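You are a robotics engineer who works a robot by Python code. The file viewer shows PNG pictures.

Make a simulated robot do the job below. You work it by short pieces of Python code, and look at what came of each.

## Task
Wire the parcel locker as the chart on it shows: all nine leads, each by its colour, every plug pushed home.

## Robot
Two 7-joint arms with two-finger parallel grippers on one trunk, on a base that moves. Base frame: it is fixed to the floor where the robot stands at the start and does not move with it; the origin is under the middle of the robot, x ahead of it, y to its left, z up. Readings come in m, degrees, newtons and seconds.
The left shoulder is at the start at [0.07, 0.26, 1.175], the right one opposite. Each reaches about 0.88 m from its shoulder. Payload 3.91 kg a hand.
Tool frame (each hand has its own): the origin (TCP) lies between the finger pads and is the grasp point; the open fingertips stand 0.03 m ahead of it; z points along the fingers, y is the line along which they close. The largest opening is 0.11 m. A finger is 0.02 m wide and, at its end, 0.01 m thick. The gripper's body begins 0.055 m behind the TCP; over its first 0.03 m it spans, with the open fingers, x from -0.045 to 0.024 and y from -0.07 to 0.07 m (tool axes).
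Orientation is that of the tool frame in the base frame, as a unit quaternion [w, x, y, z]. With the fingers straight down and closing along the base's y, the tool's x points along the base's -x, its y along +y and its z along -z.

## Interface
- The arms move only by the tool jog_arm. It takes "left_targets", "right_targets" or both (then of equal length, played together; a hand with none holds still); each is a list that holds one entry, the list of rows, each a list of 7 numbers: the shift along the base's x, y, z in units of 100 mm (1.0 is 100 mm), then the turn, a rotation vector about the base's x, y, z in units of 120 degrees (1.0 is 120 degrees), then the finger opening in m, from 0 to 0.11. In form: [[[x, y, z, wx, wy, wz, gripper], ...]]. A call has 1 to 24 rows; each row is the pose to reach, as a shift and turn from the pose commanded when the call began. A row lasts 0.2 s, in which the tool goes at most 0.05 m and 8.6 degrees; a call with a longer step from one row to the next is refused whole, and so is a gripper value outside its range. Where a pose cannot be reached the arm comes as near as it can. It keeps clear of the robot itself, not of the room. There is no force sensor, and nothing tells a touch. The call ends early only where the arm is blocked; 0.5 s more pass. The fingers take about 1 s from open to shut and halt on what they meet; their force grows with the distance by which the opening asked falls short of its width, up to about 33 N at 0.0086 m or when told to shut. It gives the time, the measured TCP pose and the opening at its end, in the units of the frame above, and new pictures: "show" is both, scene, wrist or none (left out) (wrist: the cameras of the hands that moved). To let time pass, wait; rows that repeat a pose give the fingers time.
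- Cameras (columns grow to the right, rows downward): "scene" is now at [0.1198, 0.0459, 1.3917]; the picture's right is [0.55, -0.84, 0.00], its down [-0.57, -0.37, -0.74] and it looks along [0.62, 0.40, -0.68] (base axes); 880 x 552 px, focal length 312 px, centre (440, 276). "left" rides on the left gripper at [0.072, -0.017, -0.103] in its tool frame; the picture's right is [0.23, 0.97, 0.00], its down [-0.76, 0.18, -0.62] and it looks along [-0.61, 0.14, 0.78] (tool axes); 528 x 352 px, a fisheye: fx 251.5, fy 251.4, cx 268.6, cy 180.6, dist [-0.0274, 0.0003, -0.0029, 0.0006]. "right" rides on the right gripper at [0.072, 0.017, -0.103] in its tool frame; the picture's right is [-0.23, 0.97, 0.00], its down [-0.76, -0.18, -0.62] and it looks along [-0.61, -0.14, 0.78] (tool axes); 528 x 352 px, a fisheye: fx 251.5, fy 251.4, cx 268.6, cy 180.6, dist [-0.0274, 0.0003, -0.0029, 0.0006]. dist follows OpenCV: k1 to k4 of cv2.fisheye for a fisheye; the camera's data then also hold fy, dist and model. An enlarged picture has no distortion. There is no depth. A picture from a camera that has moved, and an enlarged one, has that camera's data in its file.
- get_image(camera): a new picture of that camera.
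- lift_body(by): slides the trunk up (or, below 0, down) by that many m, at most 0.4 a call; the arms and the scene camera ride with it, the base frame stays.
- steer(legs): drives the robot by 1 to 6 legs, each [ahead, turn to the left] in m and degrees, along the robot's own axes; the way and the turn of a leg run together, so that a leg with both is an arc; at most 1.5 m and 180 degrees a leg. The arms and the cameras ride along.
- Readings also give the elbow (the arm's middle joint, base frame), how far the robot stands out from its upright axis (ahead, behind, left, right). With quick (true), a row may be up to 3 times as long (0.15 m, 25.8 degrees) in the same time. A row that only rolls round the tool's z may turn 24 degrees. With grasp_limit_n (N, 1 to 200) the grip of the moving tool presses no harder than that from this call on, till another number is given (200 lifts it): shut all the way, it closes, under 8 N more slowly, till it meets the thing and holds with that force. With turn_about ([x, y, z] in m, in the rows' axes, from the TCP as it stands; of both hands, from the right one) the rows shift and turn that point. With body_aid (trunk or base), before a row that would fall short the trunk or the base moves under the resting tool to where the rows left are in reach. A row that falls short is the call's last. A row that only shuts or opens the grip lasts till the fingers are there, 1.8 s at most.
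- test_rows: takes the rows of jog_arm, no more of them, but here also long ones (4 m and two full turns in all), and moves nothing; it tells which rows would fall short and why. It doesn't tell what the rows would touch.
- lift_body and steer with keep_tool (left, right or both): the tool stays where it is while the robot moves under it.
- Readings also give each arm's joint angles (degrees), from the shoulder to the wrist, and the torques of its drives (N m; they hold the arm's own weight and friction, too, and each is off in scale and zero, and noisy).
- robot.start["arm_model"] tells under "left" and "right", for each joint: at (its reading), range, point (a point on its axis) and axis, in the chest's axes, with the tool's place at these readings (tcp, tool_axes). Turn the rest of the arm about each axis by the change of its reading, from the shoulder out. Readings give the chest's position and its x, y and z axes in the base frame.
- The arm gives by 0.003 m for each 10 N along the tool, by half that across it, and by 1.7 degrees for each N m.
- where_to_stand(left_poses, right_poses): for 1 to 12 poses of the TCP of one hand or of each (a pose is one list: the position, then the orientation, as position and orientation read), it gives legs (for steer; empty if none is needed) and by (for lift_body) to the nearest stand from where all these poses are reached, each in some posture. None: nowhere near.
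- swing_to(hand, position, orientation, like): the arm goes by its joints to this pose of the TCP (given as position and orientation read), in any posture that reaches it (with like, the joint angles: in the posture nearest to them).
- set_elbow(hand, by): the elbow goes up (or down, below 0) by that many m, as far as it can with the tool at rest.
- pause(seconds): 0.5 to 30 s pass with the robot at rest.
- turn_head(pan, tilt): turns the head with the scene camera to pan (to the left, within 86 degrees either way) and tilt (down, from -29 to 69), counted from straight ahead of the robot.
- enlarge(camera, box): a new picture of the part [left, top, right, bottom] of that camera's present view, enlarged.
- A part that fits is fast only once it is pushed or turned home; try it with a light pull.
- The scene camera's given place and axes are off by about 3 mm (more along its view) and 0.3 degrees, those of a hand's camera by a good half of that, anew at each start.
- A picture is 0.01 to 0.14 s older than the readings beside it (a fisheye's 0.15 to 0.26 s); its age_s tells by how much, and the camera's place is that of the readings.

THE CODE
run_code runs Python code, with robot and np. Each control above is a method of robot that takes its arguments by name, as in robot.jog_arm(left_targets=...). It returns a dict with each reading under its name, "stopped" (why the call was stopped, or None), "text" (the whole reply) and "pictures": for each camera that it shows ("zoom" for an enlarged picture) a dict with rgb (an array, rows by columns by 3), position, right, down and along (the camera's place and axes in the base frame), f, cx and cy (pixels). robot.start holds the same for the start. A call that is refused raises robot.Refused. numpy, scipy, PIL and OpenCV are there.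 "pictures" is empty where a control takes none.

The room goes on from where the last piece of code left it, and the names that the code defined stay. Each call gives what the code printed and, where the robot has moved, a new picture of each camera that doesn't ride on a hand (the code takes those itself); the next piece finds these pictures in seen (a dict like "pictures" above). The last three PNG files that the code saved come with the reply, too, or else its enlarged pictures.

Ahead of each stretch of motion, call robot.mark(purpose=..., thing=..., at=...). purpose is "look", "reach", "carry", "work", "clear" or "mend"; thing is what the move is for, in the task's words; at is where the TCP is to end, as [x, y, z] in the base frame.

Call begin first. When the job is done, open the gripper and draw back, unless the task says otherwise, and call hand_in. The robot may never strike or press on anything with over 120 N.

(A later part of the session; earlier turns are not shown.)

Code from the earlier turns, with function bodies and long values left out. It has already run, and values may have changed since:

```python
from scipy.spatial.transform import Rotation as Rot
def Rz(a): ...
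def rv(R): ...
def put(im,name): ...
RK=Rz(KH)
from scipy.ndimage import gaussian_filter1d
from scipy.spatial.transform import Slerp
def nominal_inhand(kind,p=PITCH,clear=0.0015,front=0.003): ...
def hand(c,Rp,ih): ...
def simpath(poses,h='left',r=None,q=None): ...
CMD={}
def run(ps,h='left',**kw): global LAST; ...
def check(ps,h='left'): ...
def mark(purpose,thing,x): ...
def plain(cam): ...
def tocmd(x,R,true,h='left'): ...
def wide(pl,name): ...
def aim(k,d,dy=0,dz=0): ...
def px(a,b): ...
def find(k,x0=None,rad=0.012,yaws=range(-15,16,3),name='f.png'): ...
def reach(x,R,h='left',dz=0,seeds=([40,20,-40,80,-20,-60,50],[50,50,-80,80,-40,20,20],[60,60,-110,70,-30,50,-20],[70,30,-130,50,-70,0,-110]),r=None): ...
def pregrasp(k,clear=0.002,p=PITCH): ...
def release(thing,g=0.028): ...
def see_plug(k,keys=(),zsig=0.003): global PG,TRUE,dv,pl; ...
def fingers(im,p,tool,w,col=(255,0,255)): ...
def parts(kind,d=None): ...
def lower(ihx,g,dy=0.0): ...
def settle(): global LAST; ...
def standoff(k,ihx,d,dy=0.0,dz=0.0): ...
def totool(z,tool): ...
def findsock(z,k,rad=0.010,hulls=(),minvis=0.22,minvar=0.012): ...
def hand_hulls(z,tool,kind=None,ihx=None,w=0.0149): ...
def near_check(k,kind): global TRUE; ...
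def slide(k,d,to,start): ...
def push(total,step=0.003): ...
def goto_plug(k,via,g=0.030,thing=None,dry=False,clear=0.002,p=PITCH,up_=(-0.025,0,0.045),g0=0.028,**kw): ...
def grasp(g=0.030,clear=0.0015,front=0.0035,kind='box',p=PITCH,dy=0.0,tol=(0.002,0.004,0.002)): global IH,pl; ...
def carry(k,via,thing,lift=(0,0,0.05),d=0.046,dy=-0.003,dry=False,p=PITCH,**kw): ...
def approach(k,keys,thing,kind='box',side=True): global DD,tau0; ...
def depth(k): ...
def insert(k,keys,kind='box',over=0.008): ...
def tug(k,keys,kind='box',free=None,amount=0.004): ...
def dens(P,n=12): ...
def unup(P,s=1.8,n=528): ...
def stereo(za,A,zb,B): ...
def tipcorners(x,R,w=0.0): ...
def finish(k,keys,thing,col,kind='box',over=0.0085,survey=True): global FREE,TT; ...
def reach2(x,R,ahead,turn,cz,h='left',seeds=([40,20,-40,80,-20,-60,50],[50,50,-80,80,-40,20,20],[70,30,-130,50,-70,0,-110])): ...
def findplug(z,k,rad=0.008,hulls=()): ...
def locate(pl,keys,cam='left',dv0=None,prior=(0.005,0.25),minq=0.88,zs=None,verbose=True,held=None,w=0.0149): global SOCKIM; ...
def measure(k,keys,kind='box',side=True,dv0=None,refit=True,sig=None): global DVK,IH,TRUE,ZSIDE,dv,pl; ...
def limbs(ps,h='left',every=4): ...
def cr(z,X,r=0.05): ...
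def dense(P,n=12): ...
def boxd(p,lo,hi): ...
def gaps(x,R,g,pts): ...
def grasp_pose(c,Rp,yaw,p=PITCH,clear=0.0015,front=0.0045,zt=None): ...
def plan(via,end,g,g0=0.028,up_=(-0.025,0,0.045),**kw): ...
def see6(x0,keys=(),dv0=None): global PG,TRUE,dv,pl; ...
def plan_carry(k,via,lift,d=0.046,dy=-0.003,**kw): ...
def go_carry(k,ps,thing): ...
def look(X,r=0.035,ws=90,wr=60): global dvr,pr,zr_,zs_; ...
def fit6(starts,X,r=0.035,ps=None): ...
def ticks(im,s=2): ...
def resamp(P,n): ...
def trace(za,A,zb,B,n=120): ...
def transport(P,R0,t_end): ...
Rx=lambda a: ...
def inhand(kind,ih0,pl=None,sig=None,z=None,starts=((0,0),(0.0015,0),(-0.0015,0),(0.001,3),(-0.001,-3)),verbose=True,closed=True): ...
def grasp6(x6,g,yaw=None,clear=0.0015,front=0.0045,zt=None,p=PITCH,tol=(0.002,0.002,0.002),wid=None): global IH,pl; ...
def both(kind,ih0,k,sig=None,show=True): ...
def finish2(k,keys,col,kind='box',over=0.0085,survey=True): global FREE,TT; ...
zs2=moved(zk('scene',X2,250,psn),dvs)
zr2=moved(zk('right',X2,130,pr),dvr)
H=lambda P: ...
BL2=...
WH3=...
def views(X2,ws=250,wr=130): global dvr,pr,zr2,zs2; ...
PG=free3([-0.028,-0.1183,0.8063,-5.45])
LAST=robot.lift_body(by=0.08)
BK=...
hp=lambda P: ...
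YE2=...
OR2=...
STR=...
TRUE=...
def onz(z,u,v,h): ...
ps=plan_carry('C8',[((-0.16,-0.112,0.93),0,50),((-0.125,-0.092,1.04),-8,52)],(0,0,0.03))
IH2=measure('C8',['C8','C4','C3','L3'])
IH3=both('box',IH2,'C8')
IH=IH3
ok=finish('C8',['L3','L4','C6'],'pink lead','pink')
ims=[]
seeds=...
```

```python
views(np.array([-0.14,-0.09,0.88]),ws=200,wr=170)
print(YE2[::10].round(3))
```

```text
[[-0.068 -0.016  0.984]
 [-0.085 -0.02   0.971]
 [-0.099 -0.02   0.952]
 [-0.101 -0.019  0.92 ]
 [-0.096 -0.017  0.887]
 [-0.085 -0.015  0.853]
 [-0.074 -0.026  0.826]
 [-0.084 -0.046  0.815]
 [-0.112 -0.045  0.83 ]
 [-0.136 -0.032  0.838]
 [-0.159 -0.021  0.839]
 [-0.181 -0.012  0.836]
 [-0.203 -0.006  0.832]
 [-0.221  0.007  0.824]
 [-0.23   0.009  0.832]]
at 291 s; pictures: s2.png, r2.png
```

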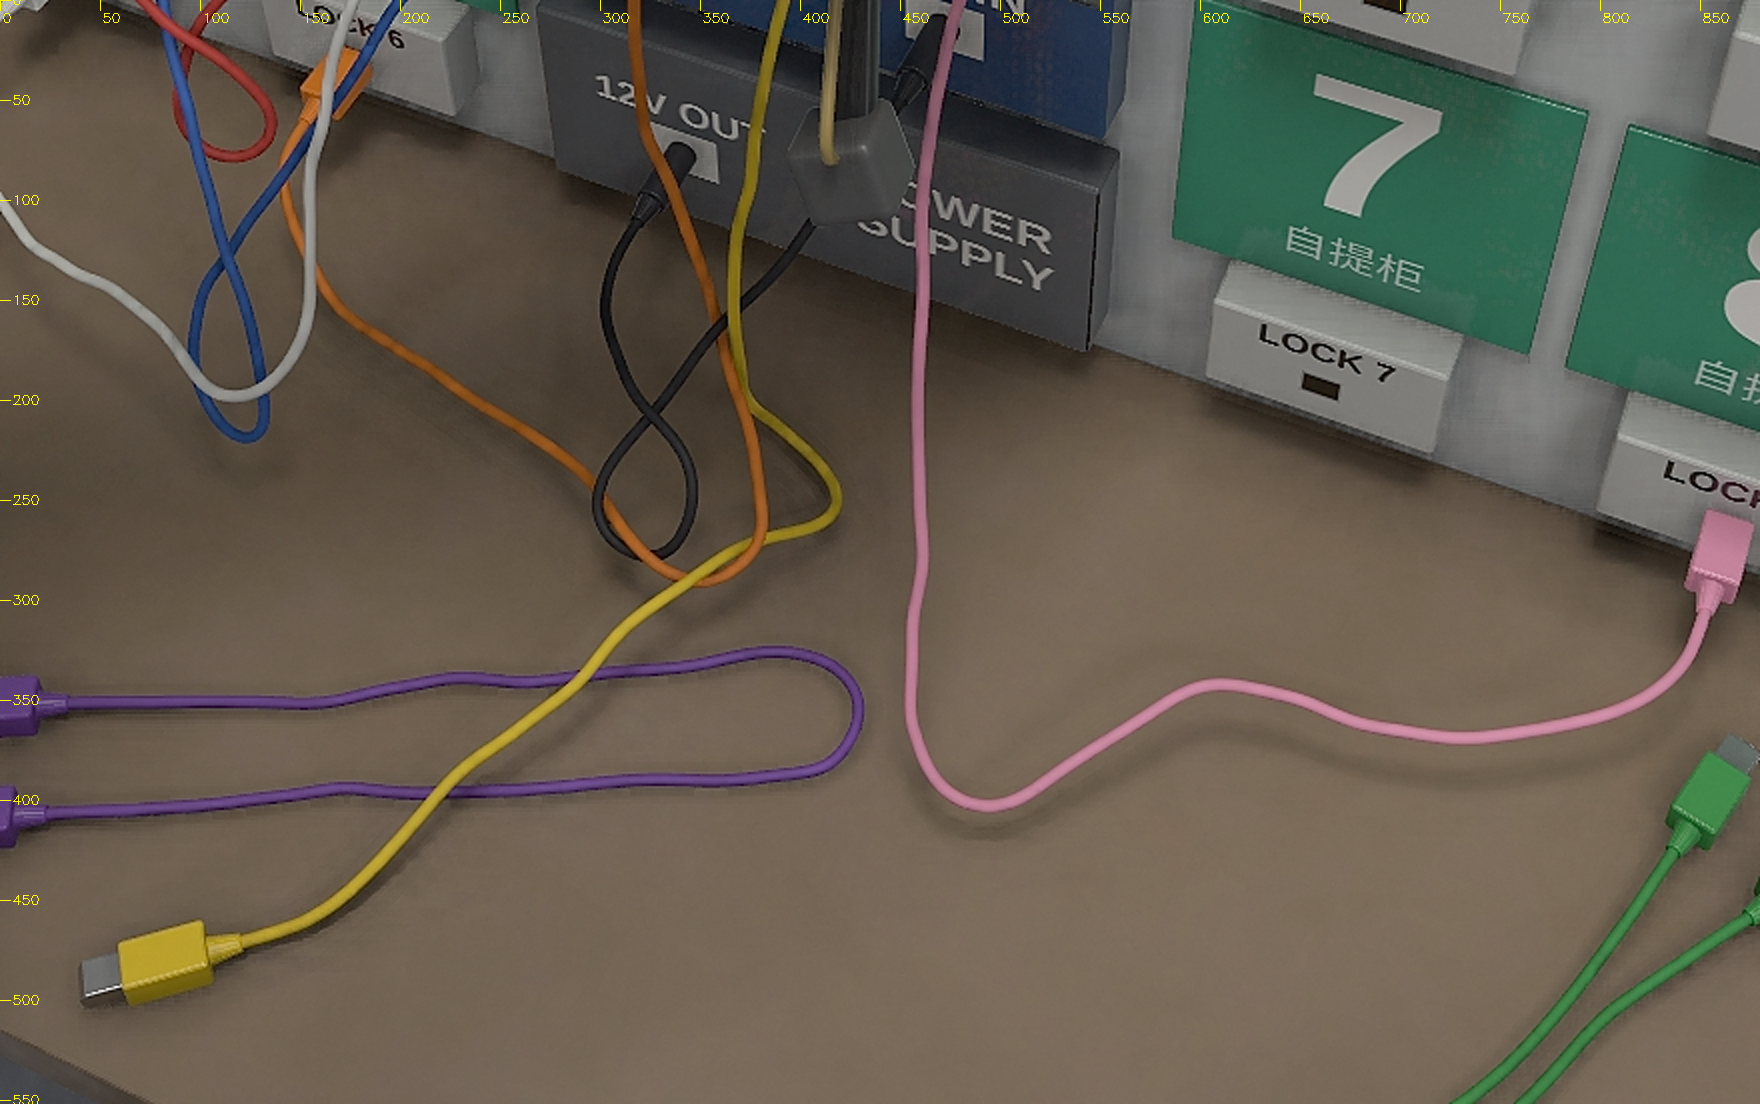

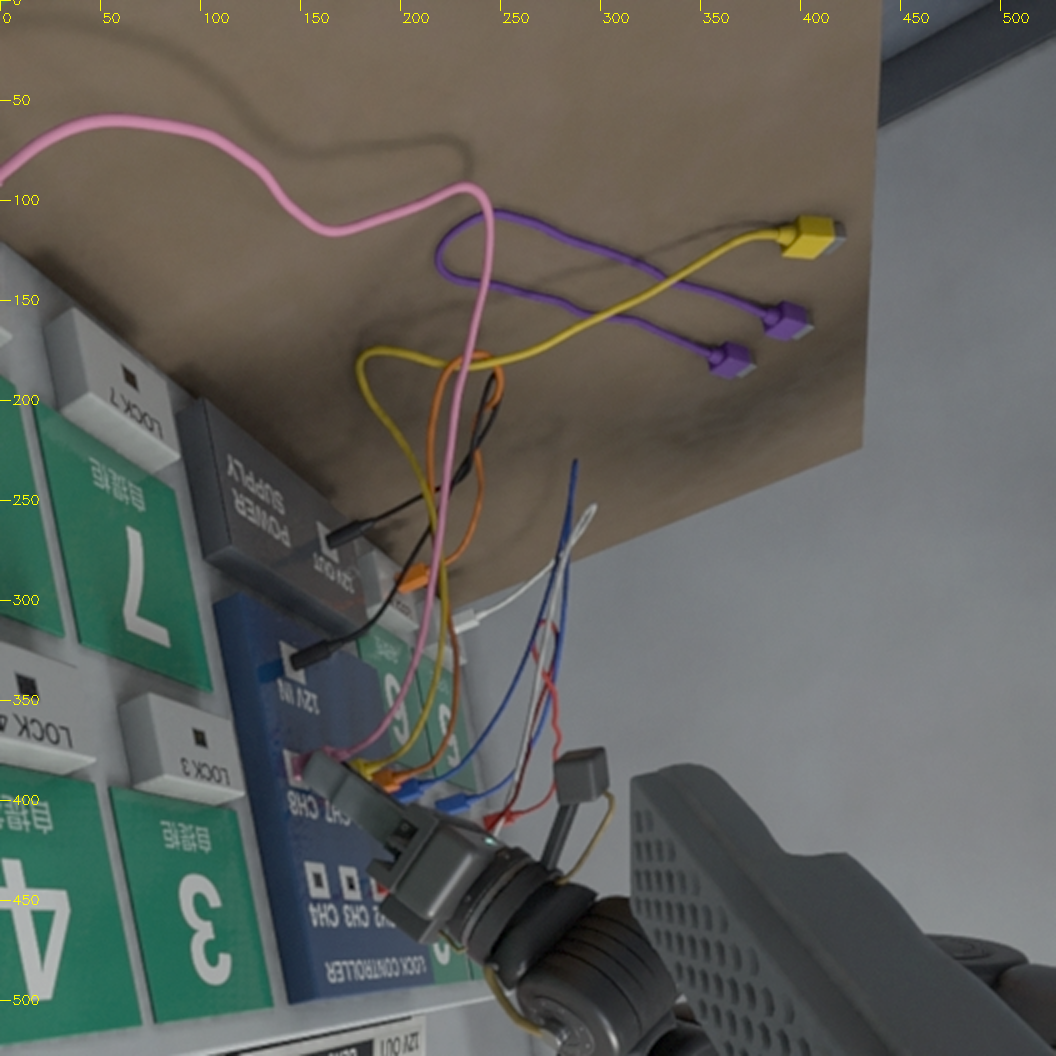

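```python
PK=trace(zs2,H([(955,0),(935,100),(922,200),(920,330),(918,450),(922,560),(912,640),(912,720),(935,780),(985,806),(1040,790),(1120,735),(1180,695),(1225,684),(1300,700),(1380,728),(1460,738),(1560,728),(1640,700),(1690,655),(1708,605)]),
         zr2,H([(395,725),(420,660),(435,590),(447,500),(456,410),(472,340),(486,280),(490,220),(483,195),(465,187),(430,198),(380,220),(335,232),(305,218),(265,175),(215,137),(160,125),(100,120),(50,138),(0,182),(-40,230)]))
print(PK[::8].round(3))
YE3=trace(zs2,H([(783,0),(762,80),(748,180),(733,290),(738,360),(752,405),(800,440),(836,490),(825,520),(770,538),(700,570),(625,630),(570,690),(460,770),(400,840),(340,902),(290,932),(240,943)]),
         zr2,H([(432,700),(443,620),(440,550),(425,485),(400,435),(368,395),(360,362),(385,352),(440,364),(490,364),(550,342),(620,308),(680,275),(735,242),(778,234)]))
print(YE3[::8].round(3))
```

```text
max epipolar miss 0.0215
[[-0.06  -0.08   1.044]
 [-0.081 -0.083  1.023]
 [-0.099 -0.087  0.995]
 [-0.116 -0.094  0.964]
 [-0.128 -0.099  0.93 ]
 [-0.142 -0.106  0.897]
 [-0.157 -0.11   0.868]
 [-0.172 -0.117  0.842]
 [-0.178 -0.142  0.827]
 [-0.156 -0.168  0.832]
 [-0.129 -0.188  0.84 ]
 [-0.113 -0.219  0.84 ]
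 [-0.108 -0.253  0.837]
 [-0.098 -0.286  0.838]
 [-0.079 -0.315  0.843]
 [-0.056 -0.333  0.85 ]
 [-0.034 -0.336  0.851]]
max epipolar miss 0.0203
[[-0.063 -0.024  1.025]
 [-0.079 -0.025  1.007]
 [-0.09  -0.025  0.98 ]
 [-0.096 -0.022  0.948]
 [-0.097 -0.02   0.915]
 [-0.094 -0.019  0.88 ]
 [-0.083 -0.017  0.845]
 [-0.071 -0.028  0.816]
 [-0.095 -0.05   0.819]
 [-0.123 -0.042  0.834]
 [-0.149 -0.027  0.84 ]
 [-0.175 -0.015  0.837]
 [-0.201 -0.007  0.833]
 [-0.223  0.008  0.825]
 [-0.245  0.019  0.819]
 [-0.269  0.026  0.812]
 [-0.291  0.038  0.808]]
at 291 s; pictures: none, as the robot has not moved
```

```python
ALL=np.vstack([PK,YE3,OR2,BK,BL2,WH3,STR])
def yp(R):
    yaw=np.degrees(np.arctan2(-R[0,1],R[1,1])); z=Rz(-yaw)@R[:,2]; return yaw,np.degrees(np.arctan2(z[0],-z[2]))
def detail(ps,pts=None,g=None):
    o=simpath([(x,R) for x,R,g_ in ps])
    for (x,R,g_),(q,e,m) in zip(ps,o): print(x.round(3),np.round(yp(R)),q.round(),round(m),round(e,4),gaps(x,R,max(g_,0.016),ALL if pts is None else pts))
for p in (42,36):
    ihx=nominal_inhand('box',p=p,front=0.0045); print(p,reach(*standoff('L3',ihx,0.046)),reach(*standoff('L3',ihx,0.0)))
xp,Rp,xg=pregrasp('yellow2',p=42); print(xp)
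ps=plan([((-0.15,-0.085,1.085),-25,42),((-0.235,-0.055,1.0),-90,32),((-0.295,0.0,0.92),-165,28)],(xp,Rp),0.030,up_=(-0.03,0,0.035))
detail(ps)
```

```text
42 (28, [23, 17, -28, 109, 6, -87, 33]) (32, [27, 14, -22, 99, -6, -83, 38])
36 (22, [23, 12, -24, 107, 12, -93, 21]) (26, [28, 8, -17, 97, 3, -89, 22])
[-0.3037  0.0506  0.8564]
rows 34 max err 0.0001 min margin 10 end q [  67.   26. -135.   71.  -74.    5.  -78.]
shoulder [-0.6  -0.07  1.41] elbow end [-0.27  0.02  1.25] max x -0.26 wrist end [-0.22 -0.05  1.  ] max x -0.17
[-0.047 -0.079  1.077] [-0. 41.] [ 63.  50. -74. 103. -59. -50. 132.] 25 0.0001 {'finger': 24, 'rail': 59, 'body': 89, 'cam': 109}
[-0.061 -0.079  1.092] [-0. 41.] [ 69.  51. -80. 107. -62. -49. 139.] 22 0.0001 {'finger': 25, 'rail': 71, 'body': 103, 'cam': 128}
[-0.081 -0.08   1.102] [-3. 41.] [ 74.  53. -86. 113. -61. -48. 141.] 23 0.0001 {'finger': 33, 'rail': 83, 'body': 116, 'cam': 151}
[-0.106 -0.082  1.097] [-11.  41.] [ 71.  58. -86. 118. -52. -47. 130.] 26 0.0 {'finger': 40, 'rail': 88, 'body': 120, 'cam': 167}
[-0.131 -0.083  1.09 ] [-19.  42.] [ 64.  63. -81. 121. -45. -44. 117.] 23 0.0001 {'finger': 49, 'rail': 94, 'body': 125, 'cam': 183}
[-0.152 -0.084  1.082] [-27.  42.] [ 56.  66. -74. 123. -41. -39. 104.] 21 0.0 {'finger': 55, 'rail': 98, 'body': 129, 'cam': 187}
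[-0.163 -0.08   1.072] [-35.  41.] [ 50.  67. -69. 122. -39. -33.  94.] 22 0.0 {'finger': 55, 'rail': 95, 'body': 124, 'cam': 181}
[-0.173 -0.077  1.062] [-43.  39.] [ 47.  69. -68. 120. -38. -26.  85.] 24 0.0 {'finger': 57, 'rail': 93, 'body': 120, 'cam': 172}
[-0.183 -0.073  1.052] [-51.  38.] [ 47.  69. -68. 118. -39. -20.  78.] 26 0.0 {'finger': 59, 'rail': 93, 'body': 116, 'cam': 163}
[-0.194 -0.07   1.041] [-58.  37.] [ 47.  70. -70. 116. -39. -13.  70.] 28 0.0 {'finger': 63, 'rail': 91, 'body': 114, 'cam': 153}
[-0.204 -0.066  1.031] [-66.  36.] [ 49.  70. -72. 114. -41.  -8.  63.] 30 0.0 {'finger': 69, 'rail': 90, 'body': 112, 'cam': 143}
[-0.214 -0.062  1.021] [-74.  34.] [ 52.  69. -76. 111. -43.  -3.  56.] 33 0.0 {'finger': 74, 'rail': 90, 'body': 110, 'cam': 133}
[-0.225 -0.059  1.01 ] [-82.  33.] [ 55.  69. -81. 109. -45.   2.  49.] 35 0.0 {'finger': 81, 'rail': 89, 'body': 110, 'cam': 123}
[-0.234 -0.055  1.   ] [-90.  32.] [ 58.  67. -85. 106. -47.   5.  42.] 37 0.0 {'finger': 89, 'rail': 90, 'body': 108, 'cam': 113}
[-0.241 -0.049  0.991] [-98.  32.] [ 61.  66. -90. 104. -48.   9.  34.] 36 0.0 {'finger': 96, 'rail': 89, 'body': 104, 'cam': 101}
[-0.248 -0.043  0.983] [-106.   31.] [ 64.  65. -94. 101. -50.  12.  26.] 34 0.0 {'finger': 103, 'rail': 87, 'body': 99, 'cam': 88}
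[-0.254 -0.037  0.975] [-114.   31.] [ 67.  63. -99.  98. -52.  15.  19.] 32 0.0 {'finger': 110, 'rail': 87, 'body': 94, 'cam': 77}
[-0.26  -0.032  0.966] [-122.   30.] [  69.   61. -103.   96.  -53.   16.   11.] 31 0.0 {'finger': 111, 'rail': 88, 'body': 89, 'cam': 67}
[-0.267 -0.026  0.958] [-130.   30.] [  71.   59. -107.   94.  -55.   18.    3.] 29 0.0 {'finger': 103, 'rail': 91, 'body': 85, 'cam': 58}
[-0.273 -0.02   0.949] [-138.   29.] [  72.   56. -110.   92.  -57.   18.   -4.] 27 0.0 {'finger': 96, 'rail': 93, 'body': 81, 'cam': 51}
[-0.28  -0.014  0.941] [-146.   29.] [  73.   54. -113.   91.  -58.   18.  -11.] 26 0.0 {'finger': 90, 'rail': 99, 'body': 78, 'cam': 47}
[-0.286 -0.008  0.932] [-154.   29.] [  73.   52. -115.   90.  -60.   17.  -18.] 24 0.0 {'finger': 86, 'rail': 106, 'body': 75, 'cam': 47}
[-0.292 -0.002  0.924] [-162.   28.] [  74.   50. -118.   89.  -61.   16.  -24.] 23 0.0 {'finger': 84, 'rail': 116, 'body': 73, 'cam': 51}
[-0.296  0.004  0.915] [-169.   29.] [  74.   47. -120.   87.  -62.   16.  -31.] 22 0.0 {'finger': 79, 'rail': 114, 'body': 67, 'cam': 51}
[-0.297  0.01   0.908] [-109.   33.] [ 52.  68. -97.  95. -37.  15.  11.] 47 0.0 {'finger': 55, 'rail': 105, 'body': 116, 'cam': 102}
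[-0.298  0.016  0.9  ] [161.  33.] [  74.   37. -126.   82.  -70.   11.  -52.] 14 0.0001 {'finger': 63, 'rail': 96, 'body': 80, 'cam': 43}
[-0.299  0.022  0.892] [167.  34.] [  73.   37. -128.   79.  -68.   16.  -51.] 16 0.0 {'finger': 56, 'rail': 87, 'body': 62, 'cam': 47}
[-0.3    0.028  0.884] [159.  36.] [  72.   34. -130.   76.  -69.   15.  -57.] 15 0.0 {'finger': 49, 'rail': 78, 'body': 68, 'cam': 45}
[-0.301  0.035  0.877] [151.  38.] [  71.   31. -131.   74.  -71.   13.  -64.] 13 0.0 {'finger': 42, 'rail': 70, 'body': 66, 'cam': 45}
[-0.302  0.04   0.869] [144.  39.] [  70.   29. -133.   73.  -72.   10.  -69.] 12 0.0 {'finger': 36, 'rail': 62, 'body': 67, 'cam': 46}
[-0.303  0.045  0.864] [138.  41.] [  69.   27. -134.   72.  -73.    8.  -73.] 11 0.0 {'finger': 33, 'rail': 57, 'body': 65, 'cam': 41}
[-0.303  0.048  0.86 ] [134.  41.] [  68.   26. -134.   71.  -73.    6.  -76.] 11 0.0 {'finger': 30, 'rail': 53, 'body': 60, 'cam': 38}
[-0.304  0.05   0.857] [132.  42.] [  68.   26. -135.   71.  -74.    5.  -77.] 10 0.0 {'finger': 30, 'rail': 50, 'body': 58, 'cam': 36}
[-0.304  0.051  0.856] [131.  42.] [  67.   26. -135.   71.  -74.    5.  -78.] 10 0.0 {'finger': 29, 'rail': 50, 'body': 57, 'cam': 36}
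at 291 s; pictures: none, as the robot has not moved
```

```python
def path(start,wps,v=0.035,w=7.0,a=0.012,vend=0.004,blend=0.02):
    """start,wps: (x,R,grip); a smooth way through them, as one pose a row"""
    P=[start]+list(wps); X=[];Q=[];G=[]
    for (x0,R0,g0),(x1,R1,g1) in zip(P,P[1:]):
        d=max(np.linalg.norm(x1-x0),np.degrees(np.linalg.norm(rv(R1@R0.T)))*v/w,abs(g1-g0)*v/0.025,1e-4)
        n=max(2,int(d/0.0005)); t=np.arange(n)/n
        X.append(x0+t[:,None]*(x1-x0)); G.append(g0+t*(g1-g0))
        Q.append(Slerp([0,1],Rot.from_matrix([R0,R1]))(t).as_quat())
    Q=np.vstack(Q+[Rot.from_matrix(P[-1][1]).as_quat()])
    for i in range(1,len(Q)):
        if Q[i]@Q[i-1]<0: Q[i]=-Q[i]
    Y=np.c_[np.vstack(X+[P[-1][0]]),Q,np.r_[np.concatenate(G),P[-1][2]]]
    if len(wps)>1 and blend>0:
        k=min(len(Y)-1,int(blend/0.0005*2)); Z=np.vstack([2*Y[0]-Y[k:0:-1],Y,2*Y[-1]-Y[-2:-k-2:-1]])
        Y=gaussian_filter1d(Z,blend/0.0005/2,axis=0,truncate=3.9)[k:-k]
    S=(len(Y)-1)*0.0005
    for n in range(1,200):
        i=np.arange(n); st=np.minimum(np.minimum(v,a*(i+0.7)),vend+a*0.7*(n-1-i))
        if st.sum()>=S: break
    s=np.cumsum(st)/st.sum()*(len(Y)-1)
    Yr=np.stack([np.interp(s,np.arange(len(Y)),Y[:,j]) for j in range(8)],1)
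    out=[(y[:3],Rot.from_quat(y[3:7]).as_matrix(),float(np.clip(y[7],0,0.11))) for y in Yr]
    out[-1]=P[-1]; return out
ps=plan([((-0.15,-0.085,1.085),-25,42),((-0.235,-0.055,1.0),-90,32),((-0.295,0.0,0.92),-165,28)],(xp,Rp),0.030,up_=(-0.03,0,0.035),w=12.3,v=0.045,a=0.014)
detail(ps)
```

```text
rows 24 max err 0.0001 min margin 10 end q [  67.   26. -135.   71.  -74.    5.  -78.]
left hand would fall short: row 18, 19, 20, 21, 22, 23, 24 (row 18: the arm would meet the robot's body; short by 0.004 m and 111.0 degrees; another posture of the arm reaches the last pose; with body_aid the robot looks for a place from which the rows are in reach)
shoulder [-0.6  -0.07  1.41] elbow end [-0.27  0.02  1.25] max x -0.26 wrist end [-0.22 -0.05  1.  ] max x -0.17
[-0.048 -0.079  1.078] [-0. 41.] [ 64.  50. -74. 103. -59. -50. 132.] 25 0.0001 {'finger': 25, 'rail': 60, 'body': 90, 'cam': 110}
[-0.064 -0.079  1.094] [-0. 41.] [ 69.  51. -80. 108. -63. -49. 140.] 21 0.0001 {'finger': 26, 'rail': 73, 'body': 106, 'cam': 132}
[-0.092 -0.081  1.1  ] [-7. 41.] [ 73.  56. -86. 115. -57. -48. 137.] 27 0.0001 {'finger': 35, 'rail': 85, 'body': 118, 'cam': 158}
[-0.13  -0.083  1.09 ] [-19.  42.] [ 65.  62. -82. 121. -45. -44. 117.] 23 0.0001 {'finger': 48, 'rail': 93, 'body': 125, 'cam': 183}
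[-0.157 -0.082  1.078] [-31.  41.] [ 56.  67. -76. 123. -38. -36. 100.] 21 0.0 {'finger': 55, 'rail': 97, 'body': 127, 'cam': 184}
[-0.173 -0.077  1.062] [-42.  39.] [ 49.  69. -70. 120. -37. -26.  86.] 24 0.0 {'finger': 56, 'rail': 93, 'body': 120, 'cam': 172}
[-0.188 -0.071  1.047] [-54.  38.] [ 47.  70. -69. 117. -39. -16.  74.] 27 0.0001 {'finger': 61, 'rail': 92, 'body': 115, 'cam': 158}
[-0.204 -0.066  1.031] [-66.  36.] [ 49.  70. -72. 114. -41.  -8.  63.] 30 0.0 {'finger': 69, 'rail': 90, 'body': 112, 'cam': 143}
[-0.22  -0.06   1.015] [-78.  34.] [ 53.  69. -78. 110. -44.  -0.  52.] 34 0.0 {'finger': 78, 'rail': 89, 'body': 110, 'cam': 128}
[-0.234 -0.054  1.   ] [-90.  32.] [ 58.  67. -86. 106. -47.   6.  42.] 37 0.0 {'finger': 89, 'rail': 89, 'body': 108, 'cam': 112}
[-0.245 -0.046  0.987] [-102.   31.] [ 63.  65. -92. 102. -49.  11.  30.] 35 0.0 {'finger': 100, 'rail': 88, 'body': 101, 'cam': 94}
[-0.254 -0.037  0.974] [-114.   31.] [ 67.  63. -99.  98. -52.  15.  18.] 32 0.0 {'finger': 110, 'rail': 87, 'body': 94, 'cam': 76}
[-0.264 -0.028  0.961] [-126.   30.] [  70.   59. -105.   95.  -54.   17.    7.] 30 0.0 {'finger': 106, 'rail': 90, 'body': 87, 'cam': 61}
[-0.274 -0.02   0.948] [-138.   29.] [  72.   56. -110.   92.  -57.   18.   -5.] 27 0.0 {'finger': 95, 'rail': 94, 'body': 81, 'cam': 50}
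[-0.283 -0.011  0.936] [-150.   29.] [  73.   53. -114.   90.  -59.   18.  -15.] 25 0.0 {'finger': 87, 'rail': 103, 'body': 76, 'cam': 46}
[-0.293 -0.002  0.923] [-162.   28.] [  74.   50. -118.   89.  -61.   16.  -25.] 23 0.0 {'finger': 83, 'rail': 116, 'body': 73, 'cam': 51}
[-0.296  0.007  0.911] [-174.   30.] [  74.   45. -122.   85.  -64.   16.  -35.] 20 0.0 {'finger': 74, 'rail': 109, 'body': 63, 'cam': 54}
[-0.298  0.017  0.899] [174.  33.] [  74.   40. -126.   81.  -66.   16.  -45.] 18 0.0 {'finger': 62, 'rail': 95, 'body': 59, 'cam': 51}
[-0.299  0.026  0.887] [162.  35.] [  72.   35. -129.   77.  -69.   15.  -55.] 15 0.0 {'finger': 51, 'rail': 82, 'body': 66, 'cam': 46}
[-0.301  0.035  0.876] [151.  38.] [  71.   31. -132.   74.  -71.   12.  -64.] 13 0.0 {'finger': 41, 'rail': 69, 'body': 66, 'cam': 45}
[-0.302  0.042  0.867] [142.  40.] [  69.   28. -133.   72.  -72.    9.  -70.] 12 0.0 {'finger': 35, 'rail': 60, 'body': 67, 'cam': 44}
[-0.303  0.047  0.861] [136.  41.] [  68.   27. -134.   72.  -73.    7.  -75.] 11 0.0 {'finger': 31, 'rail': 54, 'body': 62, 'cam': 39}
[-0.304  0.05   0.857] [132.  42.] [  68.   26. -134.   71.  -74.    5.  -77.] 10 0.0 {'finger': 30, 'rail': 51, 'body': 58, 'cam': 36}
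[-0.304  0.051  0.856] [131.  42.] [  67.   26. -135.   71.  -74.    5.  -78.] 10 0.0 {'finger': 29, 'rail': 50, 'body': 57, 'cam': 36}
at 291 s; pictures: scene
```

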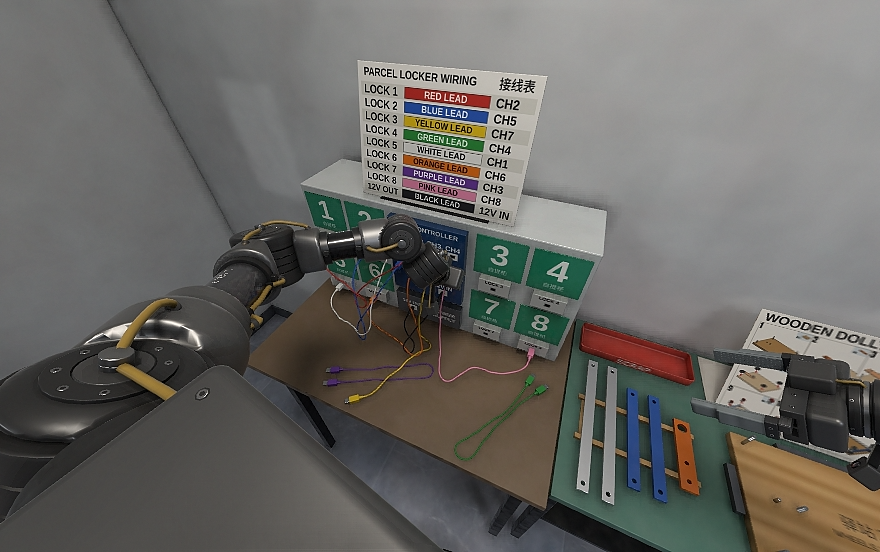

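```python
def rows_of(ps,h='left'):
    x0,R0,_=CMD[h]; out=[]; prev=np.zeros(3)
    for x,R,g in ps:
        r=rv(R@R0.T); n=np.linalg.norm(r)
        if n>1e-6:
            r2=r*(1-2*np.pi/n)
            if np.linalg.norm(r2-prev)<np.linalg.norm(r-prev): r=r2
        prev=r; out.append([*(RK@(x-x0)/0.1).tolist(),*(RK@np.degrees(r)/120).tolist(),float(g)])
    return out
print(np.array(rows_of(ps)).round(2))
check(ps)
```

```text
[[-0.06 -0.01  0.07 -0.   -0.   -0.    0.03]
 [-0.21 -0.04  0.23 -0.   -0.   -0.    0.03]
 [-0.49 -0.1   0.29 -0.   -0.   -0.06  0.03]
 [-0.86 -0.19  0.2  -0.   -0.01 -0.15  0.03]
 [-1.13 -0.22  0.07  0.   -0.   -0.25  0.03]
 [-1.29 -0.2  -0.08  0.01  0.01 -0.35  0.03]
 [-1.46 -0.17 -0.24  0.02  0.03 -0.45  0.03]
 [-1.62 -0.14 -0.4   0.03  0.04 -0.55  0.03]
 [-1.78 -0.11 -0.55  0.04  0.05 -0.65  0.03]
 [-1.94 -0.08 -0.7   0.05  0.07 -0.75  0.03]
 [-2.06 -0.01 -0.84  0.06  0.07 -0.85  0.03]
 [-2.16  0.06 -0.97  0.08  0.07 -0.95  0.03]
 [-2.27  0.13 -1.09  0.09  0.06 -1.05  0.03]
 [-2.38  0.2  -1.22  0.11  0.06 -1.15  0.03]
 [-2.49  0.27 -1.35  0.13  0.06 -1.25  0.03]
 [-2.6   0.34 -1.48  0.14  0.05 -1.35  0.03]
 [-2.65  0.43 -1.6   0.13  0.05 -1.45  0.03]
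 [-2.68  0.52 -1.72  0.11  0.04 -1.55  0.03]
 [-2.71  0.61 -1.83  0.08  0.04 -1.65  0.03]
 [-2.74  0.69 -1.95  0.05  0.03 -1.74  0.03]
 [-2.77  0.76 -2.03  0.02  0.02 -1.82  0.03]
 [-2.78  0.81 -2.1   0.    0.02 -1.87  0.03]
 [-2.79  0.83 -2.13 -0.01  0.01 -1.9   0.03]
 [-2.8   0.84 -2.14 -0.02  0.01 -1.91  0.03]]
rows 24 max err 0.0001 min margin 10 end q [  67.   26. -135.   71.  -74.    5.  -78.]
every row is in reach
at 291 s; pictures: scene
```

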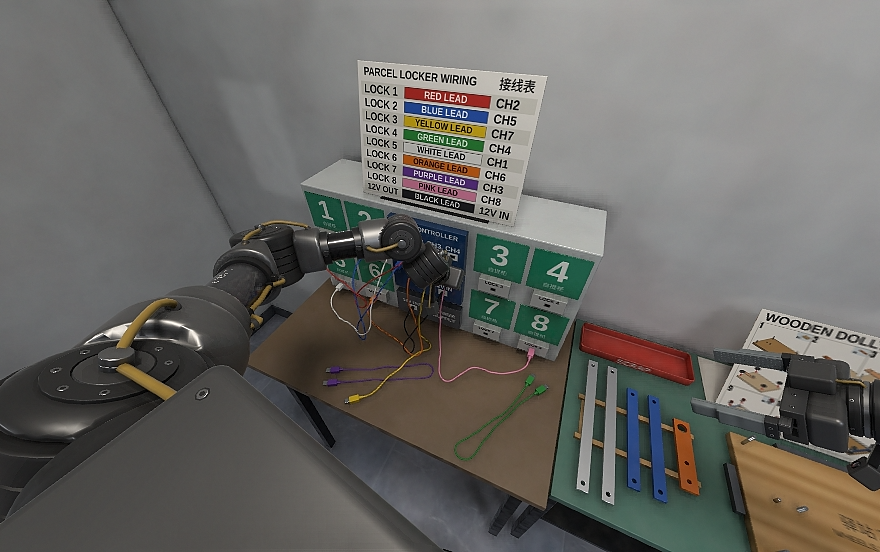

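```python
release('pink lead')
mark('reach','yellow lead',xg); r=run(ps,quick=True); settle()
z=see_plug('yellow2')
```

```text
t=291.5 rows=1 off=[ 3.  -1.2 -1.2] rot=[0.15 0.06 0.19] w=0.0276 q=[59.1, 48.1, -67.6, 99.8, -58.6, -51.6, 127.0] cz=1.4087
t=296.7 rows=24 off=[ 2.6 -0.7 -1.1] rot=[-0.24  0.21 -0.02] w=0.0301 q=[66.4, 25.9, -132.0, 69.0, -75.6, 4.0, -79.8] cz=1.4074
  settled t=297.2 off=[ 2.5 -0.9 -1.1] w=0.0301
yellow2 [ -0.3263   0.0797   0.8079 130.5103] q 0.97 sd [0.0002 0.0002 0.0002] scene [ -0.3255   0.0806 131.1547] | free [ -0.3263   0.0797   0.808  130.4712   0.1675  -0.2139] 1.0
at 297 s; pictures: scene, g.png
```

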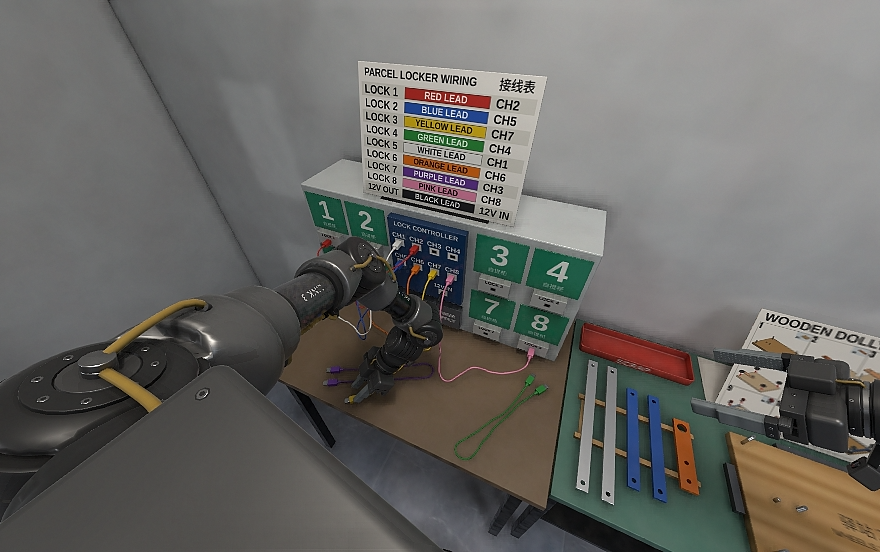

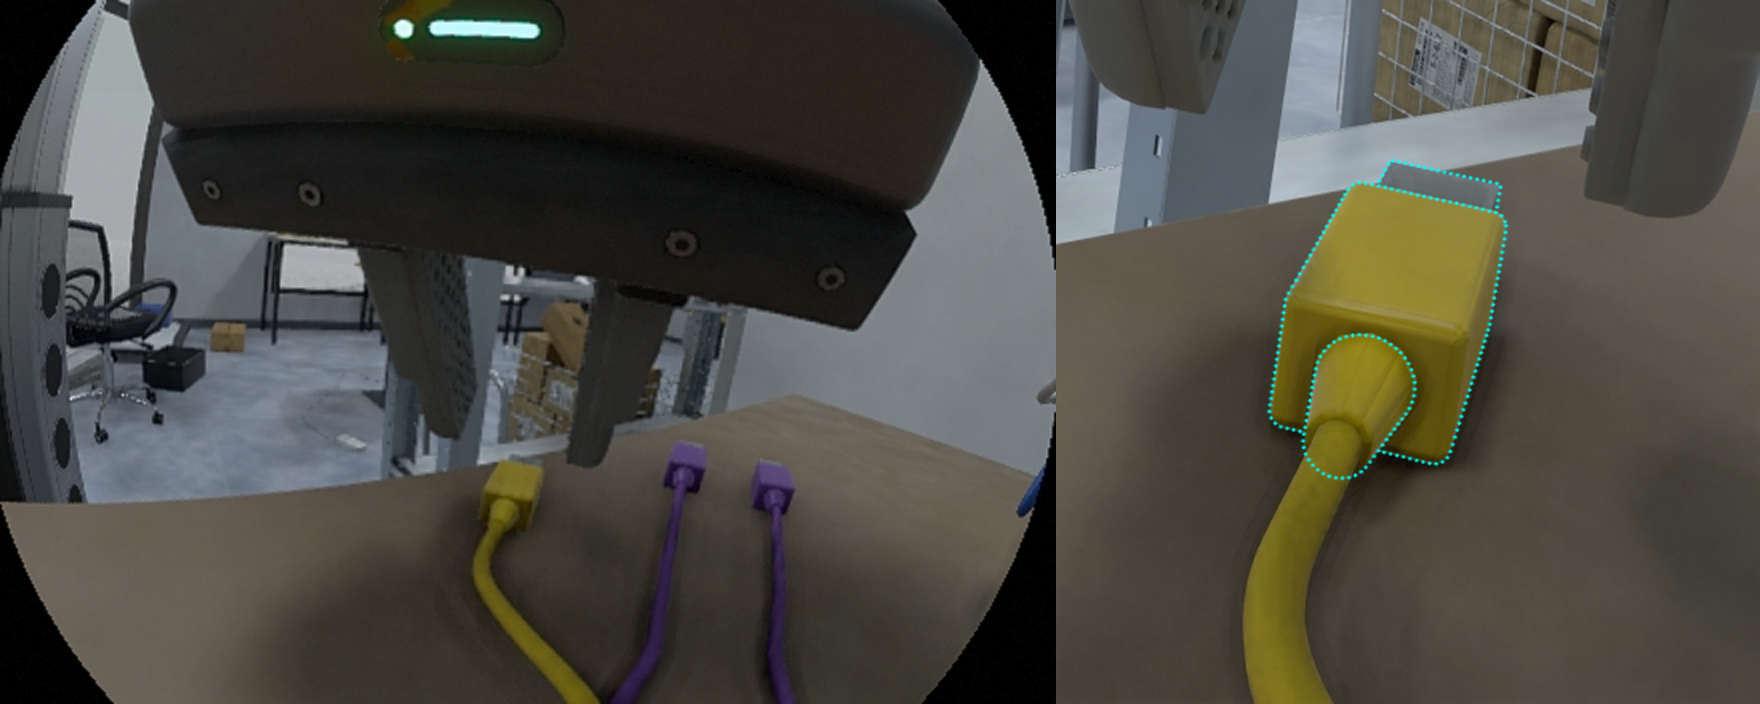

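```python
xg2,Rg2=hand(*PG,nominal_inhand('box',front=0.0045)); xc,Rc=tocmd(xg2,Rg2,TRUE); check([(xc,Rc,0.03)]); print(gaps(xg2,Rg2,0.03,ALL))
ok=grasp(0.030,clear=0.0015,front=0.0045); print(ok,IH)
```

```text
rows 1 max err 0.0 min margin 11 end q [  63.   24. -133.   65.  -73.    4.  -81.]
every row is in reach
{'finger': 19, 'rail': 34, 'body': 32, 'cam': 15}
move mm [ -2.9   4.6 -24.6] [ 0.2 -0.1 -0.6]
t=298.4 rows=4 off=[ 1.8 -2.2 -0.9] rot=[-0.36  0.35  0.31] w=0.0301 q=[63.2, 24.3, -132.9, 64.0, -73.3, 4.2, -82.0] cz=1.4074
  settled t=298.9 off=[ 1.8 -2.1 -0.9] w=0.0301
  in hand: d mm [-1.91 -1.54 -0.22] ypr [ 0.02 -0.33 -0.08] q 0.99 sd [0.5  0.05 0.16] [0.22 0.23 0.4 ] others [0.97, 0.96, 0.52]
t=299.6 rows=1 off=[ 2.  -2.1 -0.9] rot=[-0.45  0.27  0.19] w=0.0147 q=[63.2, 24.3, -132.9, 64.0, -73.3, 4.2, -82.0] cz=1.4074
  settled t=300.1 off=[ 2.  -2.1 -0.9] w=0.0147
  in hand: d mm [ 0.23 -0.07 -0.12] ypr [ 0.26 -0.49  0.27] q 0.93 sd [0.34 0.11 0.12] [0.25 0.21 0.32] others [0.87, 0.87]
True (array([-0.0063, -0.0004,  0.0384]), array([[-0.7374,  0.0002, -0.6755],
       [ 0.0045,  1.    , -0.0047],
       [ 0.6755, -0.0065, -0.7374]]))
at 300 s; pictures: scene, h.png
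```

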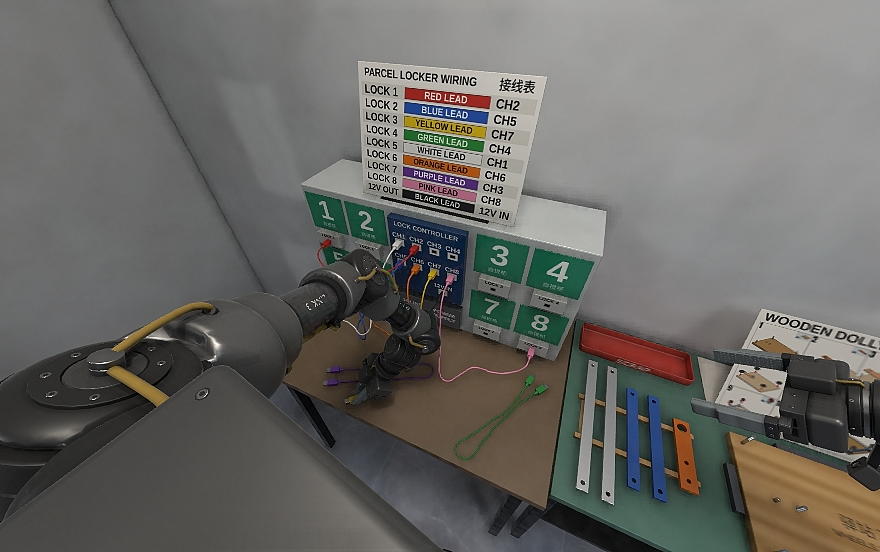

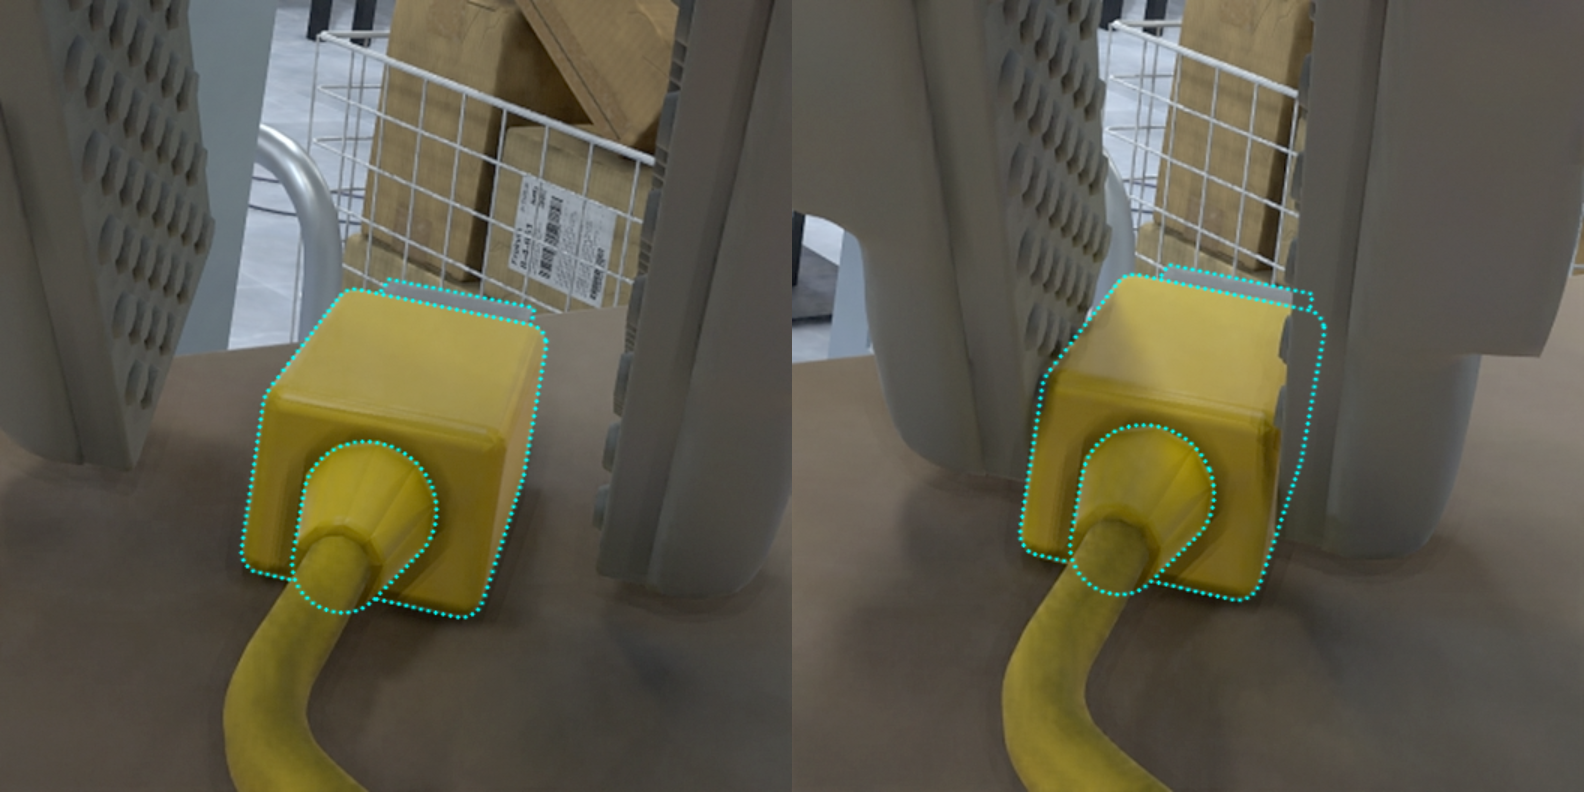

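```python
ps=plan_carry('L3',[((-0.297,0.0,0.915),-168,29),((-0.255,-0.105,0.97),-97,32),((-0.165,-0.185,1.04),-28,44)],(0,0,0.03),w=12.3,v=0.045,a=0.014)
ALL=np.vstack([PK,OR2,BK,BL2,WH3,STR]); detail(ps)
```

```text
rows 24 max err 0.0001 min margin 10 end q [ 71.  33. -87. 104. -72. -58. 160.]
every row is in reach
shoulder [-0.6  -0.07  1.41] elbow end [-0.26  0.05  1.3 ] max x -0.26 wrist end [-0.21 -0.2   1.21] max x -0.2
[-0.307  0.055  0.841] [131.  42.] [  65.   25. -134.   67.  -73.    4.  -80.] 11 0.0 {'finger': 55, 'rail': 41, 'body': 41, 'cam': 23}
[-0.306  0.053  0.859] [132.  42.] [  68.   27. -134.   72.  -74.    5.  -77.] 10 0.0 {'finger': 66, 'rail': 54, 'body': 59, 'cam': 37}
[-0.305  0.046  0.871] [141.  40.] [  70.   29. -133.   74.  -73.    9.  -70.] 11 0.0 {'finger': 73, 'rail': 65, 'body': 72, 'cam': 48}
[-0.303  0.035  0.881] [153.  37.] [  72.   32. -131.   76.  -71.   13.  -62.] 13 0.0 {'finger': 76, 'rail': 75, 'body': 69, 'cam': 48}
[-0.301  0.025  0.891] [164.  35.] [  73.   36. -129.   78.  -68.   16.  -53.] 16 0.0 {'finger': 78, 'rail': 86, 'body': 65, 'cam': 48}
[-0.3    0.015  0.901] [176.  32.] [  74.   40. -125.   81.  -66.   17.  -44.] 18 0.0 {'finger': 80, 'rail': 97, 'body': 59, 'cam': 54}
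[-0.298  0.004  0.911] [-173.   30.] [  74.   45. -121.   86.  -63.   17.  -34.] 21 0.0 {'finger': 81, 'rail': 109, 'body': 64, 'cam': 55}
[-0.293 -0.011  0.921] [-161.   29.] [  73.   49. -118.   88.  -61.   17.  -23.] 23 0.0 {'finger': 85, 'rail': 111, 'body': 69, 'cam': 54}
[-0.286 -0.028  0.93 ] [-149.   30.] [  72.   51. -114.   90.  -58.   18.  -12.] 26 0.0 {'finger': 91, 'rail': 103, 'body': 74, 'cam': 56}
[-0.279 -0.046  0.939] [-137.   30.] [  70.   54. -109.   93.  -55.   17.   -1.] 29 0.0 {'finger': 102, 'rail': 95, 'body': 83, 'cam': 62}
[-0.272 -0.063  0.948] [-125.   31.] [  67.   56. -103.   96.  -52.   14.   11.] 32 0.0 {'finger': 114, 'rail': 91, 'body': 94, 'cam': 75}
[-0.265 -0.081  0.957] [-113.   31.] [ 63.  58. -97. 100. -50.  10.  23.] 34 0.0 {'finger': 107, 'rail': 89, 'body': 108, 'cam': 94}
[-0.257 -0.098  0.967] [-102.   32.] [ 59.  60. -91. 104. -47.   4.  35.] 37 0.0 {'finger': 101, 'rail': 90, 'body': 118, 'cam': 116}
[-0.246 -0.113  0.977] [-90.  33.] [ 54.  61. -85. 108. -44.  -2.  46.] 36 0.0 {'finger': 95, 'rail': 91, 'body': 120, 'cam': 135}
[-0.23  -0.127  0.989] [-78.  35.] [ 50.  61. -79. 111. -40.  -9.  55.] 33 0.0 {'finger': 88, 'rail': 91, 'body': 121, 'cam': 154}
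[-0.215 -0.141  1.001] [-66.  37.] [ 46.  60. -74. 115. -37. -18.  65.] 29 0.0 {'finger': 83, 'rail': 93, 'body': 124, 'cam': 171}
[-0.2   -0.154  1.013] [-55.  39.] [ 44.  58. -71. 117. -35. -28.  74.] 27 0.0 {'finger': 82, 'rail': 96, 'body': 129, 'cam': 175}
[-0.185 -0.168  1.025] [-43.  42.] [ 44.  55. -70. 119. -34. -39.  84.] 25 0.0 {'finger': 84, 'rail': 102, 'body': 134, 'cam': 178}
[-0.168 -0.181  1.037] [-31.  43.] [ 46.  51. -70. 120. -36. -50.  96.] 24 0.0 {'finger': 90, 'rail': 108, 'body': 141, 'cam': 182}
[-0.141 -0.189  1.048] [-20.  44.] [ 54.  46. -75. 117. -47. -58. 116.] 27 0.0001 {'finger': 90, 'rail': 107, 'body': 140, 'cam': 179}
[-0.114 -0.193  1.057] [-11.  43.] [ 61.  40. -78. 112. -60. -60. 136.] 24 0.0001 {'finger': 90, 'rail': 104, 'body': 137, 'cam': 176}
[-0.095 -0.195  1.063] [-5. 43.] [ 67.  36. -83. 108. -68. -60. 151.] 16 0.0001 {'finger': 91, 'rail': 103, 'body': 137, 'cam': 175}
[-0.084 -0.197  1.067] [-1. 43.] [ 71.  33. -87. 105. -71. -58. 159.] 13 0.0 {'finger': 92, 'rail': 104, 'body': 137, 'cam': 176}
[-0.081 -0.197  1.068] [-0. 42.] [ 71.  33. -87. 104. -72. -58. 160.] 12 0.0001 {'finger': 93, 'rail': 104, 'body': 138, 'cam': 176}
at 300 s; pictures: scene
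```

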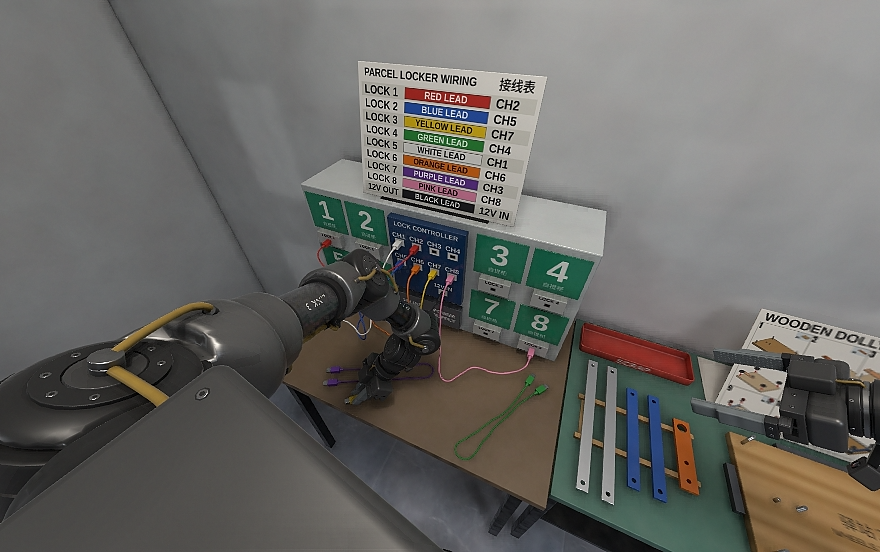

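```python
def go_carry(k,ps,thing,**kw):
    mark('carry',thing,standoff(k,IH,0)[0]); run(ps,**kw); settle(); wide(plain('left'),'a.png')
go_carry('L3',ps,'yellow lead',quick=True)
RKEYS=['L4','L7','C4','C3']
IH2=measure('L3',['L3','L4','C8']); IH3=both('box',IH2,'L3')
```

```text
t=305.4 rows=24 off=[ 3.4 -1.6 -1.1] rot=[0.23 0.28 0.03] w=0.0148 q=[61.5, 31.9, -70.9, 102.0, -79.0, -62.9, 153.1] cz=1.4074
  settled t=306.2 off=[ 3.3 -1.6 -1.5] w=0.0148
  in hand: d mm [ 0.05 -0.18 -0.62] ypr [-0.42 -0.22  0.12] q 0.92 sd [0.27 0.1  0.1 ] [0.23 0.2  0.26] others [0.86]
  loc mm [ 2.11 -0.12 -2.8 ] deg [-0.05  0.02  0.16] sd [0.44 0.65 0.86] [0.08 0.25 0.17]
  res {'L3': [0.01, 0.0, 0.99], 'L4': [-0.05, -0.03, 0.99], 'C8': [-0.25, -0.04, 0.97]}
true-cmd [ 5.75  0.55 -4.53] [0.24 0.34 0.03]
PLUG - SOCKET mm [-44.85  -2.5   -2.33] ypr [-0.39 -0.57  0.36] torques [23.7, 2.15, 5.9, 3.67, 0.47, -0.72, -0.02]
  starts [(0.86, -0.1), (0.81, -0.1), (0.87, -0.1)]
  both: d mm [-0.1  -0.03  0.22] [-0.18  0.16 -0.13] sd [0.14 0.11 0.08] PLUG - SOCKET mm [-44.95  -2.54  -2.11] ypr [-0.56 -0.41  0.23]
at 306 s; pictures: scene, a.png, m.png
```

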